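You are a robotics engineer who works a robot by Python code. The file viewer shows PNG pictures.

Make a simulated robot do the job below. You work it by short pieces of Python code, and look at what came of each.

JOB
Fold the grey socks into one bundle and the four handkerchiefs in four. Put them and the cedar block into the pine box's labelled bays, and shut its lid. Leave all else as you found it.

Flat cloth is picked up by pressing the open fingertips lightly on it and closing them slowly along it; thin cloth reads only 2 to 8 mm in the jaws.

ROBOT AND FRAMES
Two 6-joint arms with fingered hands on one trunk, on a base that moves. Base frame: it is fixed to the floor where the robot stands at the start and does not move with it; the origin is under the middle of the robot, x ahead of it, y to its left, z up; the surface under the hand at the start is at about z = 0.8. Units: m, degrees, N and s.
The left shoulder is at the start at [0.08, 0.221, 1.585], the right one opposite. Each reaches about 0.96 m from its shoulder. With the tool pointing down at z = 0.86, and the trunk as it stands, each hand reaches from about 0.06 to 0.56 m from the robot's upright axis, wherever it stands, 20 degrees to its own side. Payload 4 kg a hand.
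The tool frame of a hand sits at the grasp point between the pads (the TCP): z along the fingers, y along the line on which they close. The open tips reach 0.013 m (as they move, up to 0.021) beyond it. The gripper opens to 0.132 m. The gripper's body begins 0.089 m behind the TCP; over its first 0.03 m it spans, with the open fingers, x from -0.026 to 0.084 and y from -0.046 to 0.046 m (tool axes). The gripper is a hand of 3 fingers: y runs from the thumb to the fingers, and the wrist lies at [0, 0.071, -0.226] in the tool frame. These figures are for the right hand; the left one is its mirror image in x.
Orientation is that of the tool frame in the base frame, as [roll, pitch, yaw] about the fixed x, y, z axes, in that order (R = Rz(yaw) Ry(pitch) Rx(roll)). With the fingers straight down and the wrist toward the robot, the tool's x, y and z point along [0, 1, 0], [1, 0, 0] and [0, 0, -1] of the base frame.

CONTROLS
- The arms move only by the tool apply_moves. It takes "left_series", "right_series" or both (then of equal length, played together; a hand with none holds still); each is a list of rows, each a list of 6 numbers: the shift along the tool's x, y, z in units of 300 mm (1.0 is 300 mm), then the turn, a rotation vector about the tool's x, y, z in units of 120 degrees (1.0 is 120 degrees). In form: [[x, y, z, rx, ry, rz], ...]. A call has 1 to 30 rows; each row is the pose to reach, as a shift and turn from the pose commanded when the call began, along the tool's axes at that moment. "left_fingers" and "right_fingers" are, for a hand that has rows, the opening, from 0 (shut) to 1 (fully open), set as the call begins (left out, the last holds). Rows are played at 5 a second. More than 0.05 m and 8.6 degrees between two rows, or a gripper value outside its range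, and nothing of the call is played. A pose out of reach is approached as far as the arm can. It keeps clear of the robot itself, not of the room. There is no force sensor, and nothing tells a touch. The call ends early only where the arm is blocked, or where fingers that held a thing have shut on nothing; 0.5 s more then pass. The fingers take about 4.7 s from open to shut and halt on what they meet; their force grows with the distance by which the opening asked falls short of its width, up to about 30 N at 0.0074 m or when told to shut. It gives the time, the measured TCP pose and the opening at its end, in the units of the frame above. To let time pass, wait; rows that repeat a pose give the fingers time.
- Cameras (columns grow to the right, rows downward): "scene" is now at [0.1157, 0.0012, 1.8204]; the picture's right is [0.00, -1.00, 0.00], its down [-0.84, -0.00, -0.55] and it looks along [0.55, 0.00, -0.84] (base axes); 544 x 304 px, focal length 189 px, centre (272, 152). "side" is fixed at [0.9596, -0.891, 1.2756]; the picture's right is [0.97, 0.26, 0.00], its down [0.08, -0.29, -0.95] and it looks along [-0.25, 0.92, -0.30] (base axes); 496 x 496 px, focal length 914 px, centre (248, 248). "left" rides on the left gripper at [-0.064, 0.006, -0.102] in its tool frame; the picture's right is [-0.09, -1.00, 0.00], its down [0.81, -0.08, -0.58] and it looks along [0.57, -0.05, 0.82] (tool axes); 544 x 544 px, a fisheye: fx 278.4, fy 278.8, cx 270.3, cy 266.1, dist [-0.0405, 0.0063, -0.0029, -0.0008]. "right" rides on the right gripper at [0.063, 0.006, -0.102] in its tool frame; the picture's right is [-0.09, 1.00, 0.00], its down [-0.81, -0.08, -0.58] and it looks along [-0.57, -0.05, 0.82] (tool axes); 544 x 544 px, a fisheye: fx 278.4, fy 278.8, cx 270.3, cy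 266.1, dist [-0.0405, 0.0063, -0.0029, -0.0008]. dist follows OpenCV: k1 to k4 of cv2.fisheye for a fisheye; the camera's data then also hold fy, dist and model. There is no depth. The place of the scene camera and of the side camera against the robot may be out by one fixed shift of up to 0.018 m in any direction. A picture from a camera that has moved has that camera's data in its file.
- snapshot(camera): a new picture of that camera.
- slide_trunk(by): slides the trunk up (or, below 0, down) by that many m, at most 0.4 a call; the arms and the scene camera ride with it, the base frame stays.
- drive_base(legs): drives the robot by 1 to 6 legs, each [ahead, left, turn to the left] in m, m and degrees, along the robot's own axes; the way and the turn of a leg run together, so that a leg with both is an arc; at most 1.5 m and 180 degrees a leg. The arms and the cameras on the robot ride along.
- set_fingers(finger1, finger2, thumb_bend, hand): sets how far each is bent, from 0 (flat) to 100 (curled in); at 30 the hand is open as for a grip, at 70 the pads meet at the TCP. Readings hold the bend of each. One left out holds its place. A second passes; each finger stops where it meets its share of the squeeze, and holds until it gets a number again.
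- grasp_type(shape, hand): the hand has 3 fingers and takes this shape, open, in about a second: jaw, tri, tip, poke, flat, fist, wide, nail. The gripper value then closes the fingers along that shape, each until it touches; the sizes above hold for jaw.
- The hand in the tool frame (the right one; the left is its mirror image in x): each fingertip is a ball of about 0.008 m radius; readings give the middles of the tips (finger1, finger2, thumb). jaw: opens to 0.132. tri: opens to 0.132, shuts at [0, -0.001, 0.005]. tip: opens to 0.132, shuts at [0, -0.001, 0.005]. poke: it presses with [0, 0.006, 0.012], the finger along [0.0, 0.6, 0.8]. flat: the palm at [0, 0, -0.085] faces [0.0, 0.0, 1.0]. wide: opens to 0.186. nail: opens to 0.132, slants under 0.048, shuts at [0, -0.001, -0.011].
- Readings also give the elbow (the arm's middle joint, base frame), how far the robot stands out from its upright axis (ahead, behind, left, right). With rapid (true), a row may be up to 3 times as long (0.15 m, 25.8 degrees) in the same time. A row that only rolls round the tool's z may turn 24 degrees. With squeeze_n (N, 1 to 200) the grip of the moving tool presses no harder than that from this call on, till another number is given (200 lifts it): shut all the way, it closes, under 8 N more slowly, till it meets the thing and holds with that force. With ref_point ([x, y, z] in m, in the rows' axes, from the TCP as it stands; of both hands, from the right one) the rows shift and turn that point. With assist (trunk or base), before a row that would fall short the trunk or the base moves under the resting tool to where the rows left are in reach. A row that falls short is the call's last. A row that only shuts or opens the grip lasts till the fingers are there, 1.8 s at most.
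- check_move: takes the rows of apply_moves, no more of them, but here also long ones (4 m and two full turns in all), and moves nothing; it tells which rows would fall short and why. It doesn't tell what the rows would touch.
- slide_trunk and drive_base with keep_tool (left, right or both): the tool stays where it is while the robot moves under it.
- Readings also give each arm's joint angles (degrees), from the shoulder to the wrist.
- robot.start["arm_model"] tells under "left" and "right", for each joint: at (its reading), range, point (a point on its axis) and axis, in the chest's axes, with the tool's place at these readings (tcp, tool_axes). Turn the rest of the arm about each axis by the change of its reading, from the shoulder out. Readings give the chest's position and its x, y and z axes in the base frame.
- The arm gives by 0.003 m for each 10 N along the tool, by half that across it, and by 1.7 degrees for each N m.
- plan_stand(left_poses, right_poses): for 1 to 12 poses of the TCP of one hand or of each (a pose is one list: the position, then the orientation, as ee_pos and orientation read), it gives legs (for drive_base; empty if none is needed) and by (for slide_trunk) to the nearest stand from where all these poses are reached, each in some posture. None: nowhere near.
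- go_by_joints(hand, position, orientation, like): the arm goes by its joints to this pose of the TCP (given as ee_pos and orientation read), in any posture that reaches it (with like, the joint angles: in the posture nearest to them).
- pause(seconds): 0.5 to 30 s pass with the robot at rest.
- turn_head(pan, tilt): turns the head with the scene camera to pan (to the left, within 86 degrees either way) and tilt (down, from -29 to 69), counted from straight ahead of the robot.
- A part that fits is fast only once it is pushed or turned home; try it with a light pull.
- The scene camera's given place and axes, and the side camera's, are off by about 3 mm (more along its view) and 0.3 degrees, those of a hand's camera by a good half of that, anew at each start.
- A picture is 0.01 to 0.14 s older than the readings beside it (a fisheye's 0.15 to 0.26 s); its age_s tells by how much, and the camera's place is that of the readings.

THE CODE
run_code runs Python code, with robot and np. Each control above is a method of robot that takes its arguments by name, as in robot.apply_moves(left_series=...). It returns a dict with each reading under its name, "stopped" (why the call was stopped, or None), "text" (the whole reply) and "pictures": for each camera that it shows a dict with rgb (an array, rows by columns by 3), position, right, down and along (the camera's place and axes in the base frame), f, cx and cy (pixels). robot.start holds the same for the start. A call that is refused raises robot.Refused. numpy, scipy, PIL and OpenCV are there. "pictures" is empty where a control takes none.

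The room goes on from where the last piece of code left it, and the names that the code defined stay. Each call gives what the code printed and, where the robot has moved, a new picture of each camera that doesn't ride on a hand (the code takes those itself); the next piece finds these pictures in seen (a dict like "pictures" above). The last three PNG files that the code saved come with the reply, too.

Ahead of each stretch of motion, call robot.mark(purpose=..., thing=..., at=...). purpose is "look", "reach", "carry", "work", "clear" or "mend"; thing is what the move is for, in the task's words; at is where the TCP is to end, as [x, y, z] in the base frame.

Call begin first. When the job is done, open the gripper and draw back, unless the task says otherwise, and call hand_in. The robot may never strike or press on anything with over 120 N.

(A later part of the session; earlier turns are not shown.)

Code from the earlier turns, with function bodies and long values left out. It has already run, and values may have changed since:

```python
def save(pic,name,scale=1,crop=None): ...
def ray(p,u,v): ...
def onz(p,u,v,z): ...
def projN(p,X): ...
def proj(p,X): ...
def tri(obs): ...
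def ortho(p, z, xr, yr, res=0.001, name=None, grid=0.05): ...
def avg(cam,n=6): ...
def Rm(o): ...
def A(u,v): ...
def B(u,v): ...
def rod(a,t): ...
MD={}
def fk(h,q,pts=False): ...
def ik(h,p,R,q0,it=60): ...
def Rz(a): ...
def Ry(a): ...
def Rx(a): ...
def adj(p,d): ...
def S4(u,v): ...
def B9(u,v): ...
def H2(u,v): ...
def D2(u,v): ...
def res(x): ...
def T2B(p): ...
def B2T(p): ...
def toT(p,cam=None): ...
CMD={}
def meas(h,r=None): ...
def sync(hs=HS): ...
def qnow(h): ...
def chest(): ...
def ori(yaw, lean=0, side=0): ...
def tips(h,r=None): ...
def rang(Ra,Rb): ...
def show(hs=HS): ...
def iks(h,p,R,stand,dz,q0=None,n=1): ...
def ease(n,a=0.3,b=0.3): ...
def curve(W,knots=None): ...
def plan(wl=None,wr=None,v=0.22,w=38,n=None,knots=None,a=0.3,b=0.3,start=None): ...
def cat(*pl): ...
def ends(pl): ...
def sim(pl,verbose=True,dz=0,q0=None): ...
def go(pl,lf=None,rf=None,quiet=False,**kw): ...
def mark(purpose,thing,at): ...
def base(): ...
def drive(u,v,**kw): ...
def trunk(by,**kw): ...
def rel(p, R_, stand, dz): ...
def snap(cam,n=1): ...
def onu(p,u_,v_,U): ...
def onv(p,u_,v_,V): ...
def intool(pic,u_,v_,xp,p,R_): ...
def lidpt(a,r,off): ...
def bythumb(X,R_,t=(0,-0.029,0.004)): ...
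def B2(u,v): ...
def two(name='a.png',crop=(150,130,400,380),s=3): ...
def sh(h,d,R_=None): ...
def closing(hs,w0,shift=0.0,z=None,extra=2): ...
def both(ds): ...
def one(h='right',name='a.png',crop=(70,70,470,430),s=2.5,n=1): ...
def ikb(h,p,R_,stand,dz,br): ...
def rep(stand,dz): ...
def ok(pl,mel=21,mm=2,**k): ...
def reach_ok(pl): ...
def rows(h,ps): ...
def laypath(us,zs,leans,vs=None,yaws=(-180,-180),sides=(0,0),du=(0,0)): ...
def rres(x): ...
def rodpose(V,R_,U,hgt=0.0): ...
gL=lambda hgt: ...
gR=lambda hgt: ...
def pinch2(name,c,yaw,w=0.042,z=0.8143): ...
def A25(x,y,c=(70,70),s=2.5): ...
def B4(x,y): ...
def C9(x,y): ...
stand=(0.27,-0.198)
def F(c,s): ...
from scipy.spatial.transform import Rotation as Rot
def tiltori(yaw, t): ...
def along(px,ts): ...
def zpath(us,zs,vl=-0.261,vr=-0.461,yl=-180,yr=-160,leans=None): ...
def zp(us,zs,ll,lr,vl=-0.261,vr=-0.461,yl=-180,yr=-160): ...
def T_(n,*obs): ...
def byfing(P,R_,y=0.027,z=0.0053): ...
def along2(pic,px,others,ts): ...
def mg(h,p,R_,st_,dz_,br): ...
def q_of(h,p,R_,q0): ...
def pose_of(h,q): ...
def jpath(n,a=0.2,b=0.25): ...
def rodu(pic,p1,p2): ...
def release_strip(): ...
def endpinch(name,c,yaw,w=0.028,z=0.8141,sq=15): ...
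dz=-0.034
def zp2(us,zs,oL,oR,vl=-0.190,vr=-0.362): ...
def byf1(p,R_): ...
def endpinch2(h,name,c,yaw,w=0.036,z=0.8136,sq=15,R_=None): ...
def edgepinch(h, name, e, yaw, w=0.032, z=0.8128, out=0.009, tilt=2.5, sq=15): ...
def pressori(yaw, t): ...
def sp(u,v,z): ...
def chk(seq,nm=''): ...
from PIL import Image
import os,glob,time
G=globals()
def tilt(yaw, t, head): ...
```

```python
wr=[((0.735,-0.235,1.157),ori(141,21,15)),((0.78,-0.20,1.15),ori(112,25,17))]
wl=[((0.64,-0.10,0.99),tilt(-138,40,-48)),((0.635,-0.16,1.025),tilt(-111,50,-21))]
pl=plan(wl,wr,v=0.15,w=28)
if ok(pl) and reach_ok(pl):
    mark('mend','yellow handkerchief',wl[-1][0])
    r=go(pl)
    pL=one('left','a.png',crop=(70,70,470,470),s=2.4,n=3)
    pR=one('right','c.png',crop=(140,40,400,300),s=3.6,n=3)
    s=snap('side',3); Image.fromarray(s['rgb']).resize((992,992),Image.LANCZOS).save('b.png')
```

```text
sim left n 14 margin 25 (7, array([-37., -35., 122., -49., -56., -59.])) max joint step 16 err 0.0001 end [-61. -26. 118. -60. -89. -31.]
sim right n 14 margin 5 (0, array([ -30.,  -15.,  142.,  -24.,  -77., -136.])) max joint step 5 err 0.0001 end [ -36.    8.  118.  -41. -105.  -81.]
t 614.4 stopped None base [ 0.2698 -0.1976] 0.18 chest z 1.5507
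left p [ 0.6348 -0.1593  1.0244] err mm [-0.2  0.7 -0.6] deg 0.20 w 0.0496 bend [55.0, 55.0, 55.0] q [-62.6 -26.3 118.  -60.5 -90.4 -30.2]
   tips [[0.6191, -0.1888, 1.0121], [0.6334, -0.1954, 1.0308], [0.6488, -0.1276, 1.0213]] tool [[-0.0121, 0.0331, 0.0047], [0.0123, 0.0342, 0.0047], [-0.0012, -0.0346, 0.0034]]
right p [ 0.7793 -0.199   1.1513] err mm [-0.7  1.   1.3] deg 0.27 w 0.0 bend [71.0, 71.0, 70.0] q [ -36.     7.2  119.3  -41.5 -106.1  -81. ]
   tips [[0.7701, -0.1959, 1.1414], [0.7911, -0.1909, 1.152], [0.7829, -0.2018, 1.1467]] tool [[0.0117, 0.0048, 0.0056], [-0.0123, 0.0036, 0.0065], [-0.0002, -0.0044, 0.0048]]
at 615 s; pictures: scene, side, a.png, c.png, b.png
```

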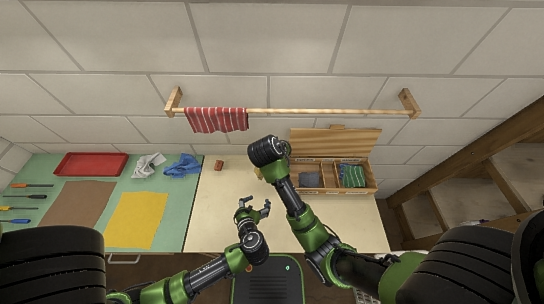

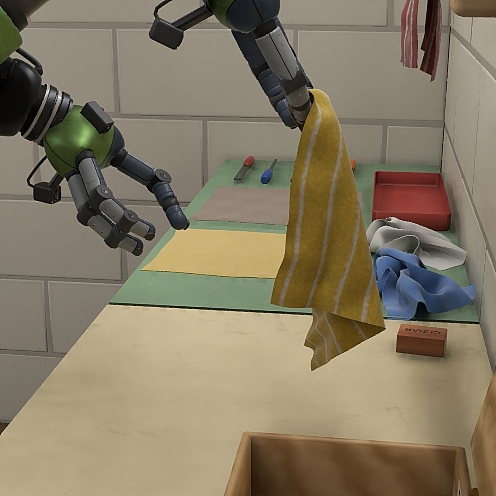

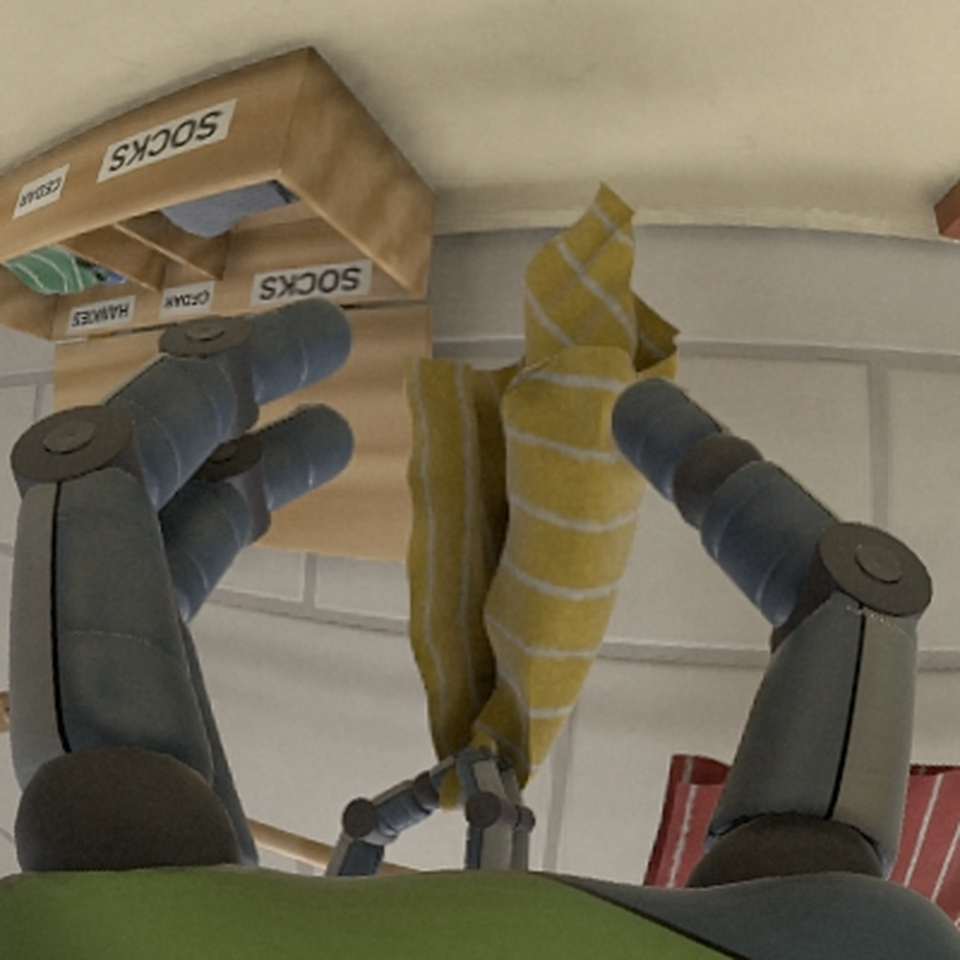

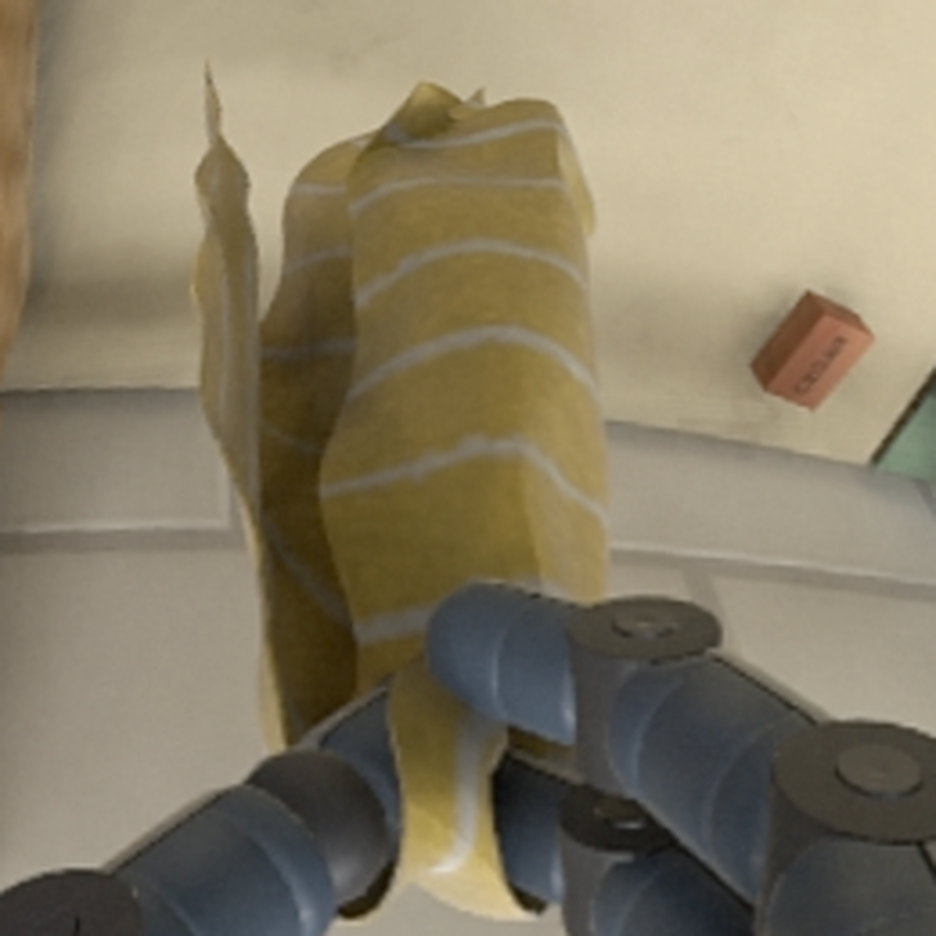

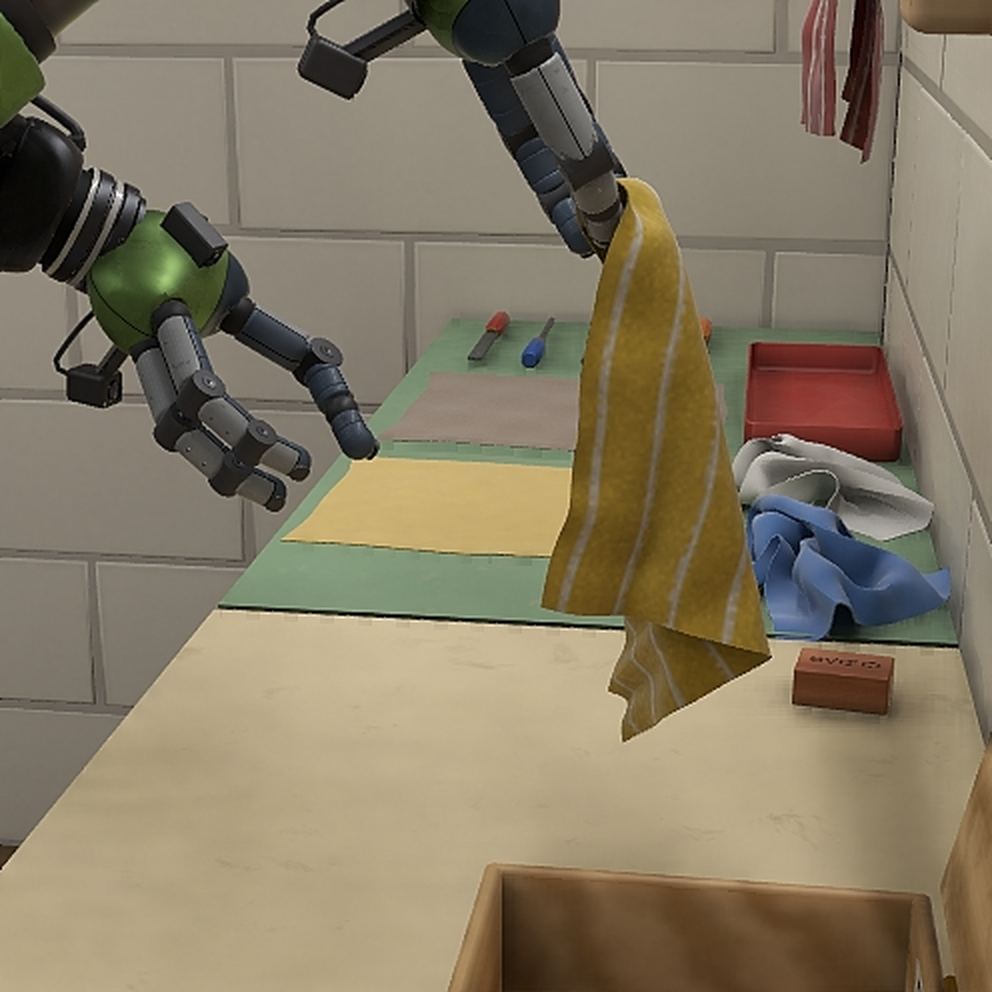

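```python
fl=F((70,70),2.4); fr=F((140,40),3.6); fs=F((0,0),2)
T_('B',(pL,*fl(410,358)),(pR,*fr(207,62)),(s,*fs(541,604)))
T_('stripe1 end',(pL,*fl(420,360)),(s,*fs(566,609)))
T_('stripe2 end',(pL,*fl(460,364)),(s,*fs(620,614)))
T_('edge up',(pL,*fl(404,385)),(s,*fs(553,560)))
T_('edge up2',(pL,*fl(410,470)),(s,*fs(570,500)))
T_('D lobe',(pL,*fl(570,347)),(pR,*fr(500,101)))
T_('D?',(pL,*fl(505,392)),(pR,*fr(362,150)))
```

```text
B [ 0.757 -0.234  0.978] [0.0035 0.0034 0.0031]
stripe1 end [ 0.765 -0.23   0.975] [0.0016 0.0016]
stripe2 end [ 0.789 -0.221  0.971] [0.0016 0.0016]
edge up [ 0.757 -0.229  0.993] [0.0071 0.0071]
edge up2 [ 0.766 -0.229  1.023] [0.0047 0.0047]
D lobe [ 0.762 -0.166  0.971] [0.0019 0.0019]
D? [ 0.778 -0.197  0.984] [0. 0.]
at 615 s; pictures: none, as the robot has not moved
```

```python
Rb=tilt(-96,54,-6)
wl=[((0.70,-0.222,1.018),tilt(-101,52,-11)),((0.738,-0.236,1.004),Rb),((0.767,-0.234,0.996),Rb)]
pl=plan(wl,None,v=0.11,w=28,b=0.5)
if ok(pl) and reach_ok(pl):
    mark('mend','yellow handkerchief',wl[-1][0])
    r=go(pl,lf=0.028)
    pL=one('left','a.png',crop=(150,130,400,380),s=3.6,n=3)
    pR=one('right','c.png',crop=(140,20,400,280),s=3.6,n=3)
    s=snap('side',3); Image.fromarray(s['rgb'][200:380,180:400]).resize((1100,900),Image.LANCZOS).save('b.png')
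```

```text
sim left n 11 margin 18 (6, array([-58.,  -3.,  94., -63., -97., -23.])) max joint step 6 err 0.0000 end [-53.   1.  87. -63. -92. -22.]
CHECK: left hand would fall short: row 5, 6, 7, 8, 9, 10, 11 (row 5: the arm would meet the other arm; short by 0.008 m and 1.0 degrees; another posture of the arm reaches the last pose; with assist the robot looks for a place from which the rows are in reach)
left fingertips at the last pose, as now bent (base frame): [[0.786, -0.175, 0.983], [0.8, -0.175, 1.003], [0.791, -0.108, 0.994]]
at 615 s; pictures: scene, side
```

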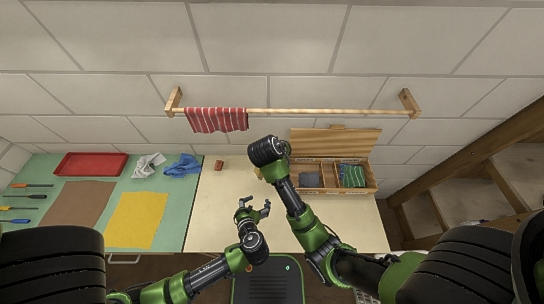

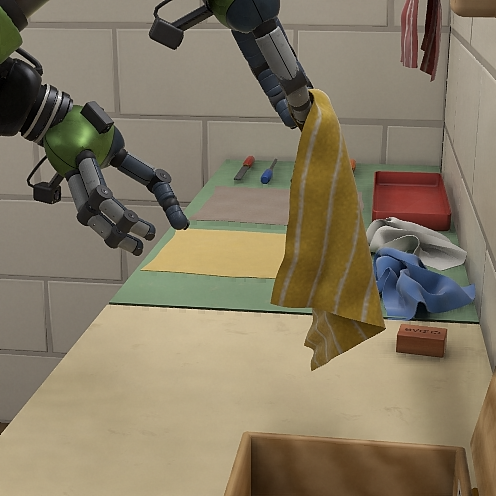

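```python
def chk1(pl):
    r=robot.check_move(**{h+'_series':rows(h,ps[-30:]) for h,ps in pl.items()}); t=r['text']
    return 'fall short' not in t, t[:200].replace('\n',' ')
for yaw,t,hd in ((-96,65,-6),(-96,54,-25),(-105,54,-15),(-105,60,-25),(-111,55,-21),(-111,60,-35),(-100,60,-35)):
    Rb=tilt(yaw,t,hd)
    wl=[((0.70,-0.215,1.018),Rb),((0.738,-0.233,1.004),Rb),((0.767,-0.234,0.996),Rb)]
    pl=plan(wl,None,v=0.11,w=28,b=0.5)
    print(yaw,t,hd,Rb[:,1].round(2),chk1(pl))
```

```text
-96 65 -6 [-0.1  -0.99  0.  ] (True, 'every row is in reach left fingertips at the last pose, as now bent (base frame): [[0.789, -0.175, 0.983], [0.799, -0.175, 1.005], [0.792, -0.108, 0.994]]')
-96 54 -25 [-0.23 -0.94  0.26] (True, 'every row is in reach left fingertips at the last pose, as now bent (base frame): [[0.781, -0.177, 0.992], [0.796, -0.173, 1.011], [0.796, -0.111, 0.985]]')
-105 54 -15 [-0.26 -0.97  0.  ] (True, 'every row is in reach left fingertips at the last pose, as now bent (base frame): [[0.781, -0.174, 0.983], [0.795, -0.176, 1.003], [0.797, -0.109, 0.994]]')
-105 60 -25 [-0.34 -0.93  0.15] (True, 'every row is in reach left fingertips at the last pose, as now bent (base frame): [[0.779, -0.175, 0.988], [0.792, -0.175, 1.009], [0.8, -0.11, 0.989]]')
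-111 55 -21 [-0.36 -0.93 -0.  ] (True, 'every row is in reach left fingertips at the last pose, as now bent (base frame): [[0.778, -0.173, 0.983], [0.791, -0.177, 1.003], [0.8, -0.11, 0.994]]')
-111 60 -35 [-0.46 -0.86  0.21] (True, 'every row is in reach left fingertips at the last pose, as now bent (base frame): [[0.774, -0.174, 0.99], [0.787, -0.175, 1.01], [0.804, -0.113, 0.987]]')
-100 60 -35 [-0.35 -0.86  0.37] (True, 'every row is in reach left fingertips at the last pose, as now bent (base frame): [[0.777, -0.176, 0.996], [0.792, -0.172, 1.015], [0.8, -0.113, 0.982]]')
at 615 s; pictures: scene, side
```

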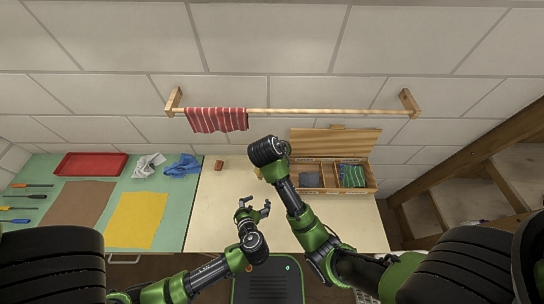

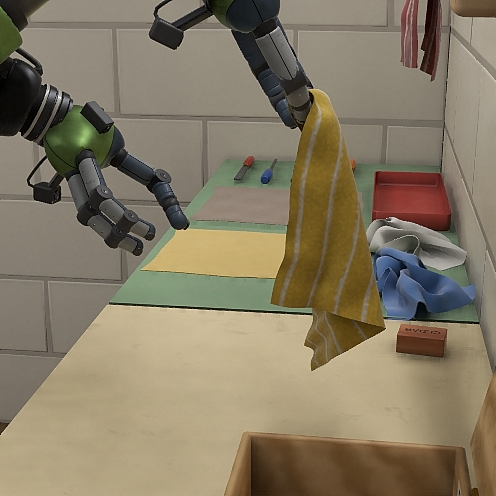

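```python
Rb=tilt(-99,65,-9)
wl=[((0.70,-0.218,1.014),tilt(-102,61,-12)),((0.738,-0.235,1.002),Rb),((0.767,-0.234,0.995),Rb)]
pl=plan(wl,None,v=0.11,w=28,b=0.5)
if ok(pl) and reach_ok(pl):
    mark('mend','yellow handkerchief',wl[-1][0])
    r=go(pl,lf=0.028)
    pL=one('left','a.png',crop=(150,130,400,380),s=3.6,n=3)
    pR=one('right','c.png',crop=(140,20,400,280),s=3.6,n=3)
    s=snap('side',3); Image.fromarray(s['rgb'][200:380,180:400]).resize((1100,900),Image.LANCZOS).save('b.png')
```

```text
sim left n 11 margin 23 (4, array([-62., -13., 101., -67., -92., -17.])) max joint step 6 err 0.0001 end [-55.  -2.  84. -71. -86. -10.]
t 617.6 stopped None base [ 0.2698 -0.1976] 0.18 chest z 1.5507
left p [ 0.7669 -0.2339  0.9945] err mm [-0.1  0.1 -0.5] deg 0.32 w 0.027 bend [62.0, 62.0, 62.0] q [-55.6  -2.2  84.2 -71.7 -86.7  -9.4]
   tips [[0.7642, -0.2557, 0.9808], [0.7731, -0.2564, 1.0034], [0.7749, -0.2119, 0.9935]] tool [[-0.012, 0.022, 0.0064], [0.0122, 0.0212, 0.005], [0.0009, -0.023, 0.0045]]
at 618 s; pictures: scene, side, a.png, c.png, b.png
```

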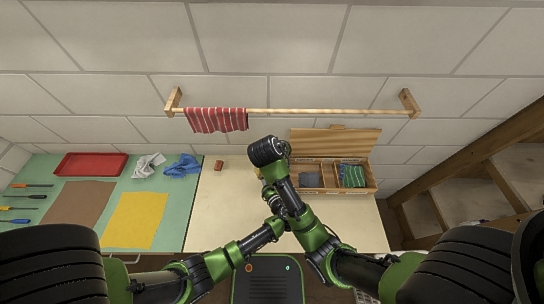

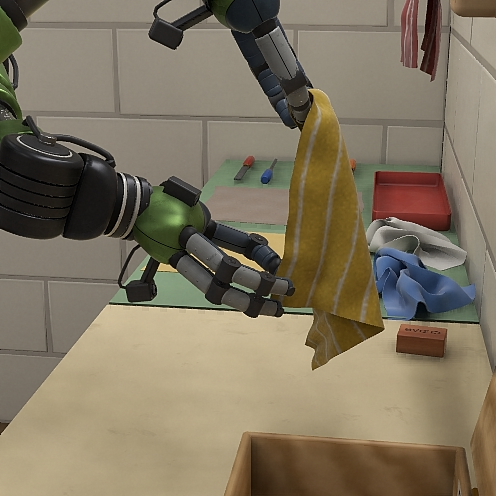

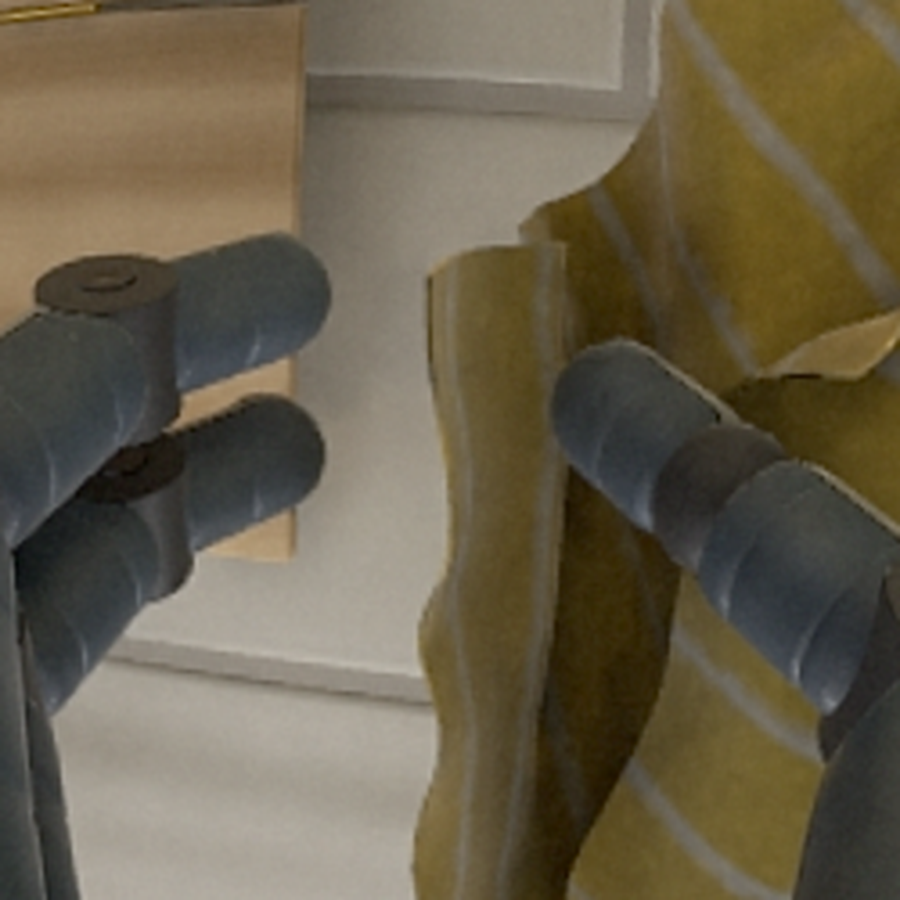

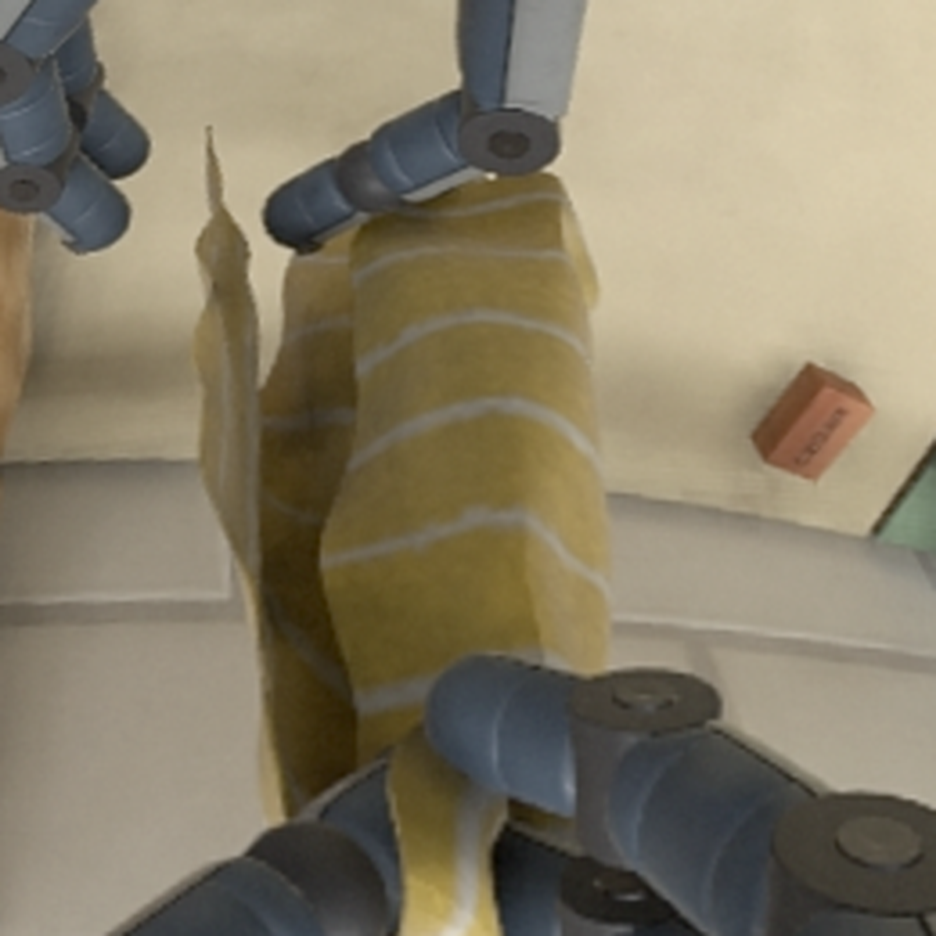

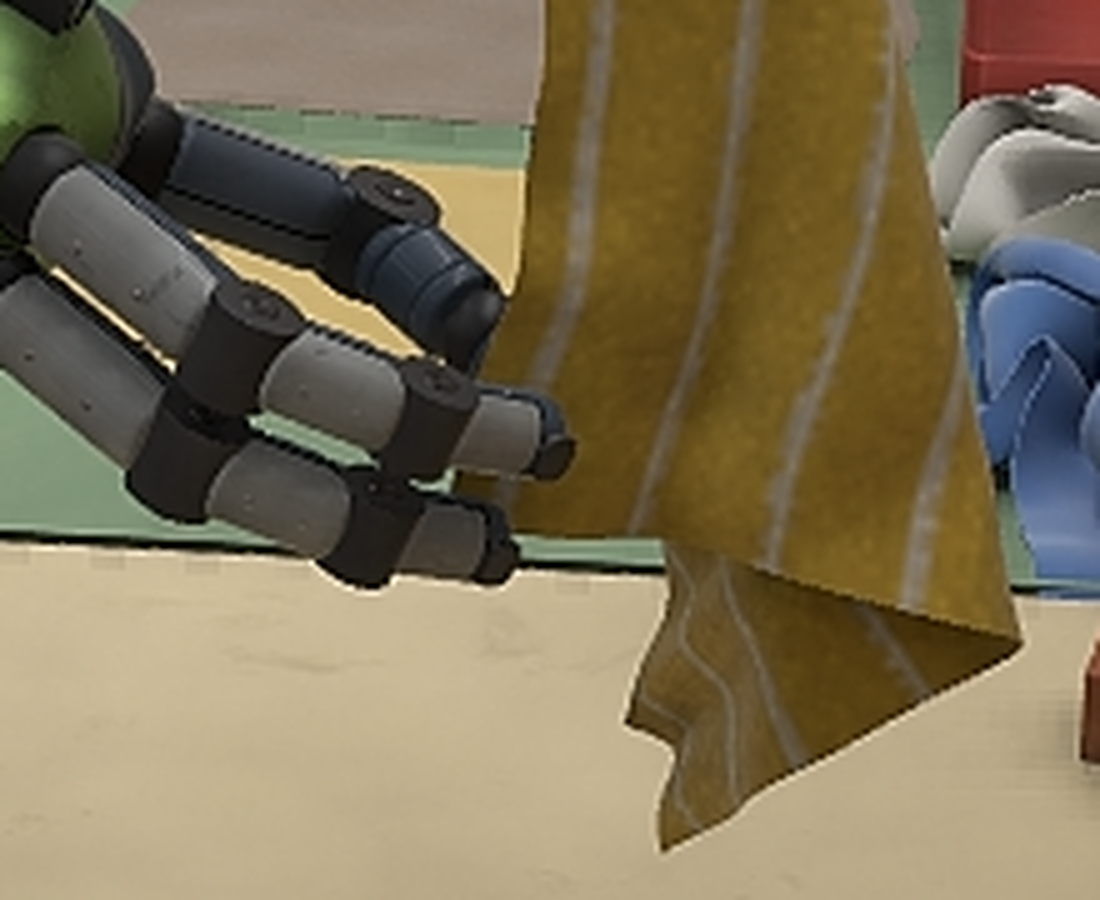

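```python
pq,Rq=CMD['left']; tgt=pq+np.array([0.003,0.001,0.001])
mark('mend','yellow handkerchief',tgt)
r=go({'left':[(pq+(tgt-pq)*min(1,(i+1)/3),Rq) for i in range(7)]},lf=0,squeeze_n=14)
pL=one('left','a.png',crop=(150,130,400,380),s=3.6,n=2)
pR=one('right','c.png',crop=(140,20,400,280),s=3.6,n=2)
```

```text
t 619.2 stopped None base [ 0.2698 -0.1976] 0.18 chest z 1.5507
left p [ 0.7697 -0.2326  0.9955] err mm [-0.3  0.4 -0.5] deg 0.32 w 0.0 bend [71.0, 70.0, 70.0] q [-55.1  -2.2  84.4 -71.8 -86.3  -9.8]
   tips [[0.7697, -0.2369, 0.9821], [0.7794, -0.2402, 1.0034], [0.775, -0.2274, 0.9937]] tool [[-0.0118, 0.0043, 0.0063], [0.0118, 0.0059, 0.0065], [0.0002, -0.006, 0.0048]]
at 620 s; pictures: scene, side, a.png, c.png
```

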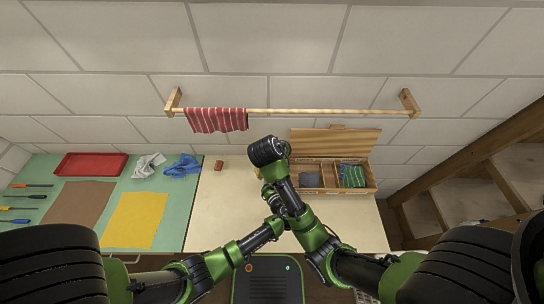

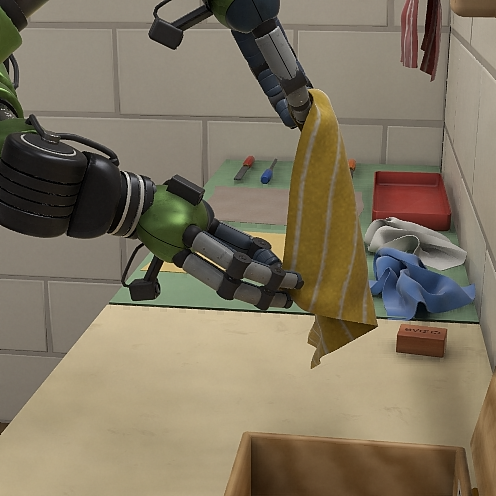

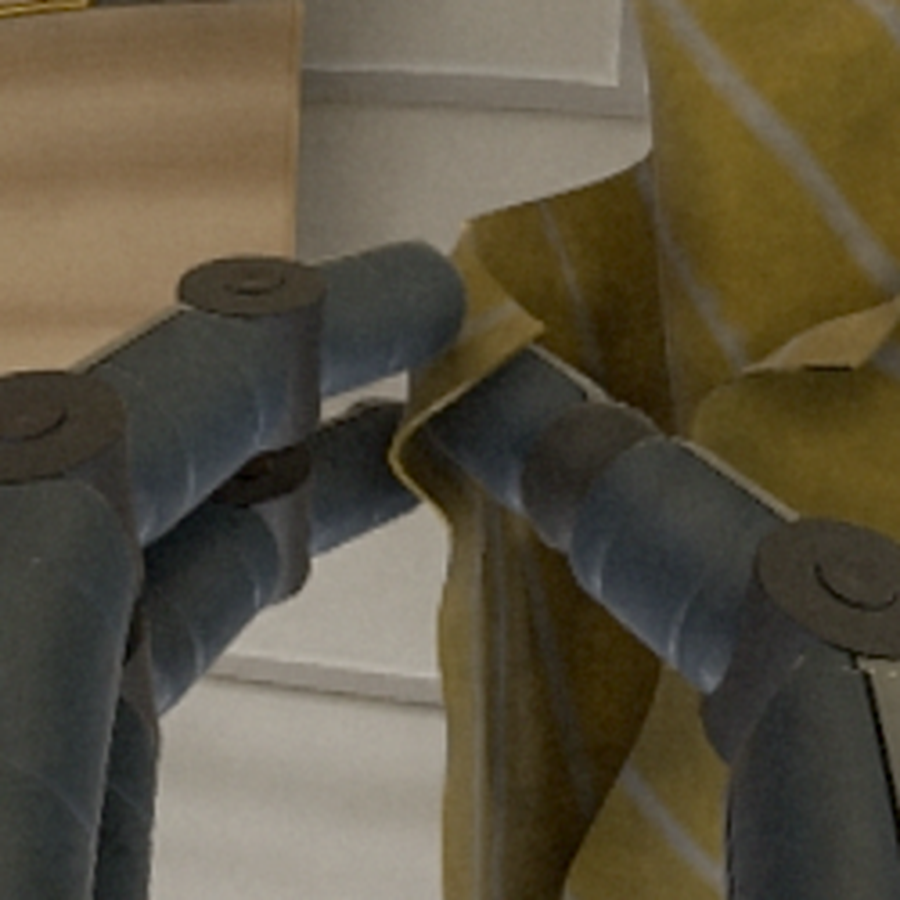

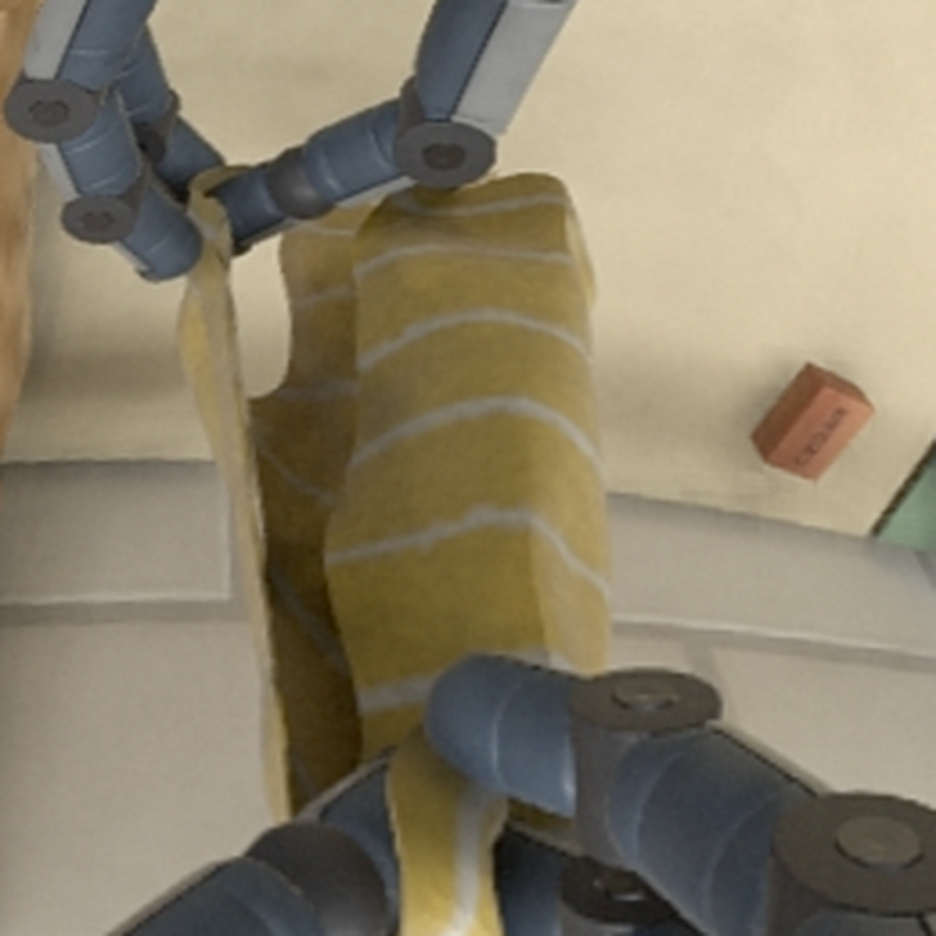

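```python
wl=[((0.735,-0.205,1.015),tilt(-112,55,-20)),((0.695,-0.13,1.08),tilt(-142,36,-35)),((0.68,-0.07,1.15),ori(-168,20,-12))]
wr=[((0.779,-0.203,1.15),ori(113,25,17)),((0.755,-0.27,1.15),ori(138,22,25)),((0.70,-0.30,1.06),ori(168,14,42))]
pl=plan(wl,wr,v=0.16,w=34,knots=[0,0.3,0.65,1])
print([round(float(np.linalg.norm(a[0]-b[0])),3) for a,b in zip(pl['left'],pl['right'])])
if ok(pl) and reach_ok(pl):
    mark('mend','yellow handkerchief',wl[-1][0])
    r=go(pl,rf=0.035)
    pR=one('right','a.png',crop=(70,70,470,470),s=2.4,n=3)
    pL=one('left','c.png',crop=(140,20,400,280),s=3.6,n=3)
    s=snap('side',3); Image.fromarray(s['rgb']).resize((992,992),Image.LANCZOS).save('b.png')
```

```text
[0.158, 0.157, 0.156, 0.154, 0.151, 0.147, 0.143, 0.139, 0.135, 0.136, 0.144, 0.156, 0.168, 0.177, 0.187, 0.198, 0.212, 0.225, 0.237, 0.245, 0.248]
sim left n 21 margin 3 (20, array([ -19.,  -23.,  144.,  -20.,  -66., -142.])) max joint step 12 err 0.0001 end [ -19.  -23.  144.  -20.  -66. -142.]
sim right n 21 margin 10 (0, array([ -36.,    7.,  118.,  -42., -105.,  -81.])) max joint step 9 err 0.0001 end [   1.  -23.  124.   25.  -48. -155.]
t 624.3 stopped None base [ 0.2698 -0.1976] 0.18 chest z 1.5507
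left p [ 0.6787 -0.07    1.1503] err mm [-1.3 -0.   0.3] deg 0.29 w 0.0 bend [72.0, 71.0, 70.0] q [ -20.3  -23.2  144.8  -20.6  -66.6 -141. ]
   tips [[0.6754, -0.0602, 1.1418], [0.6778, -0.084, 1.1458], [0.6859, -0.0695, 1.1476]] tool [[-0.0122, 0.0027, 0.0048], [0.0118, 0.0059, 0.0065], [0.0002, -0.006, 0.0048]]
right p [ 0.6992 -0.2992  1.0614] err mm [-0.8  0.8  1.4] deg 0.14 w 0.0352 bend [59.0, 59.0, 59.0] q [   1.2  -23.7  125.    25.   -48.  -154.7]
   tips [[0.6724, -0.2961, 1.0484], [0.6788, -0.2795, 1.0653], [0.7268, -0.3055, 1.06]] tool [[0.0122, 0.0269, 0.0049], [-0.0123, 0.0253, 0.0051], [-0.0002, -0.0281, 0.0036]]
at 625 s; pictures: scene, side, a.png, c.png, b.png
```

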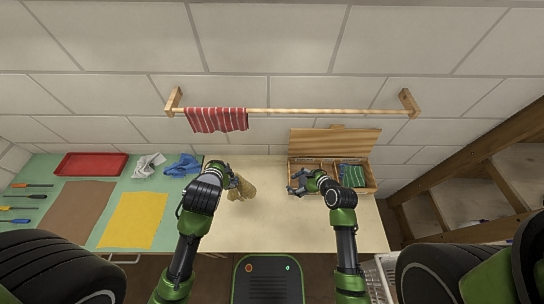

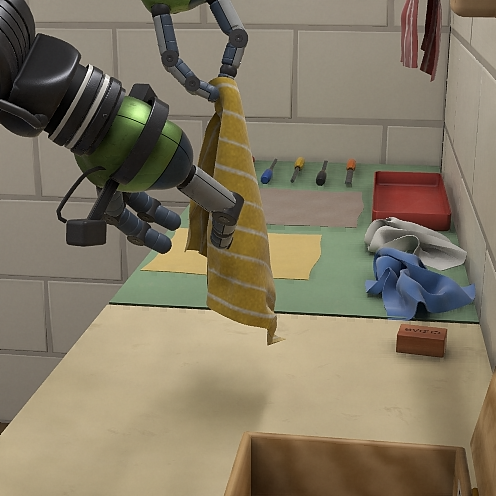

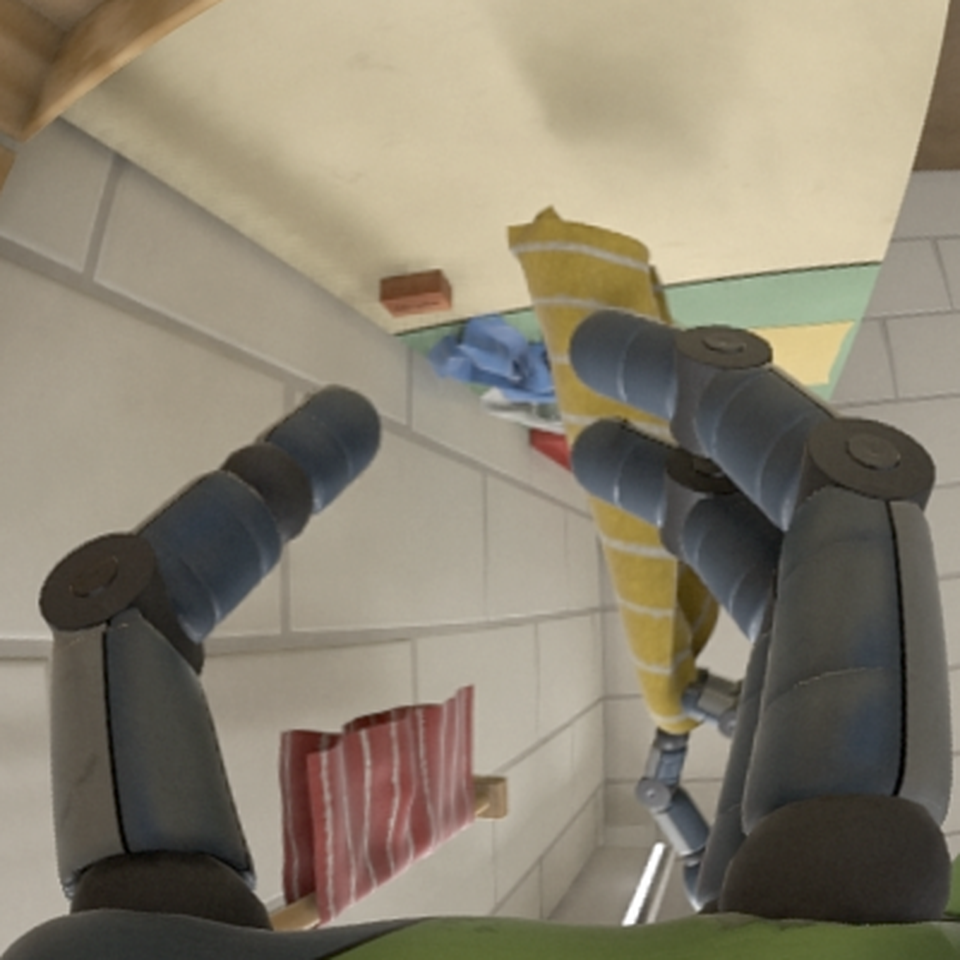

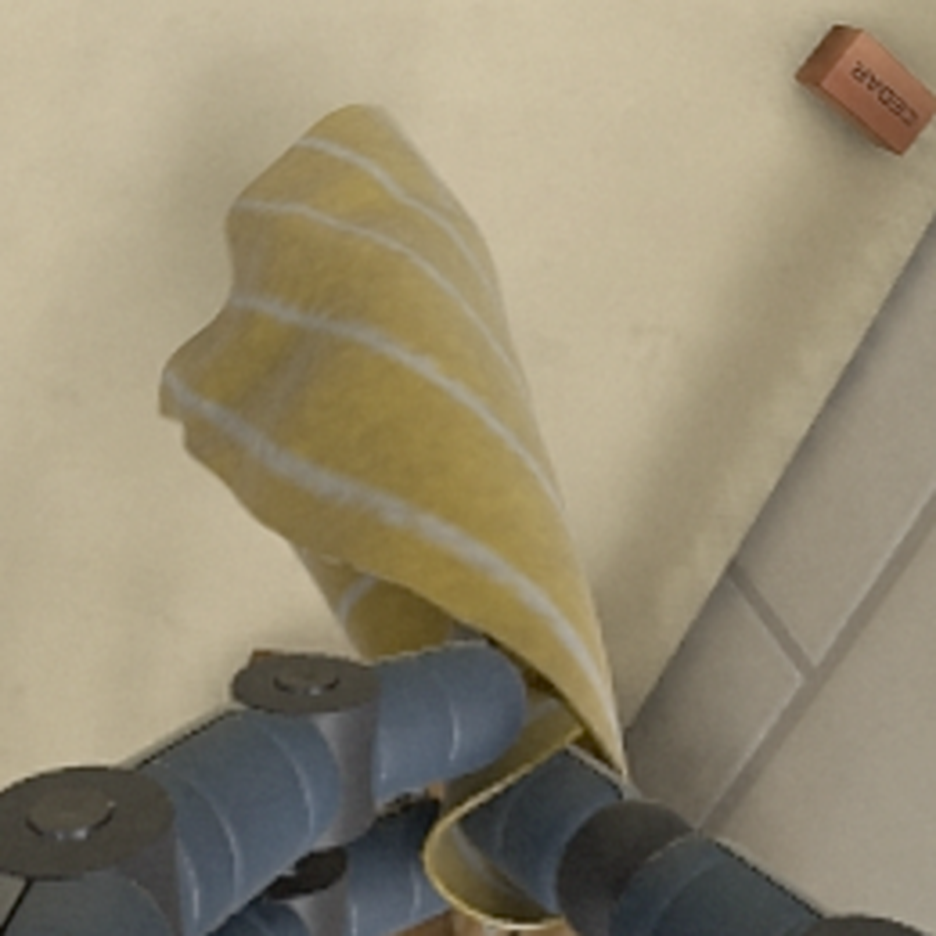

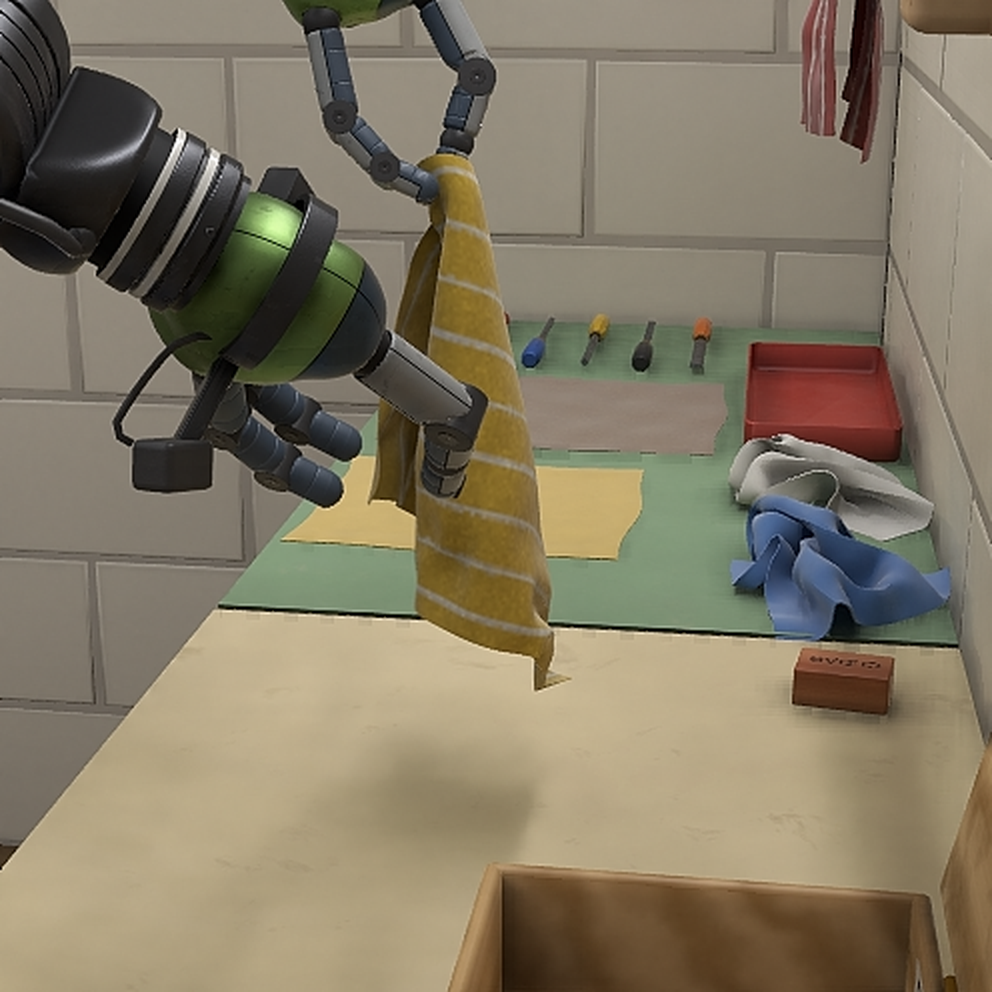

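```python
pR=one('right','a.png',crop=(260,130,400,270),s=7,n=5)
s=snap('side',4); Image.fromarray(s['rgb'][230:360,170:300]).resize((1040,1040),Image.LANCZOS).save('b.png')
s2=snap('scene',8); Image.fromarray(s2['rgb'][160:215,210:275]).resize((1040,880),Image.LANCZOS).save('c.png')
for v in (-0.16,-0.14,-0.12,-0.10,-0.08,-0.06):
    X=onv(s,208,306,v); print(X.round(3),((np.array(proj(pR,X))-[260,130])*7).round(),((np.array(proj(s2,X))-[210,160])*16).round(),((np.array(proj(pL,X))-[140,20])*3.6).round())
```

```text
[ 0.683 -0.16   0.944] [509. 266.] [807. 568.] [222. 554.]
[ 0.68  -0.14   0.936] [550. 282.] [737. 591.] [223. 489.]
[ 0.676 -0.12   0.929] [585. 296.] [668. 613.] [225. 423.]
[ 0.672 -0.1    0.921] [617. 308.] [600. 635.] [227. 357.]
[ 0.668 -0.08   0.913] [644. 319.] [533. 656.] [231. 292.]
[ 0.664 -0.06   0.905] [669. 329.] [466. 678.] [236. 228.]
at 626 s; pictures: a.png, b.png, c.png
```

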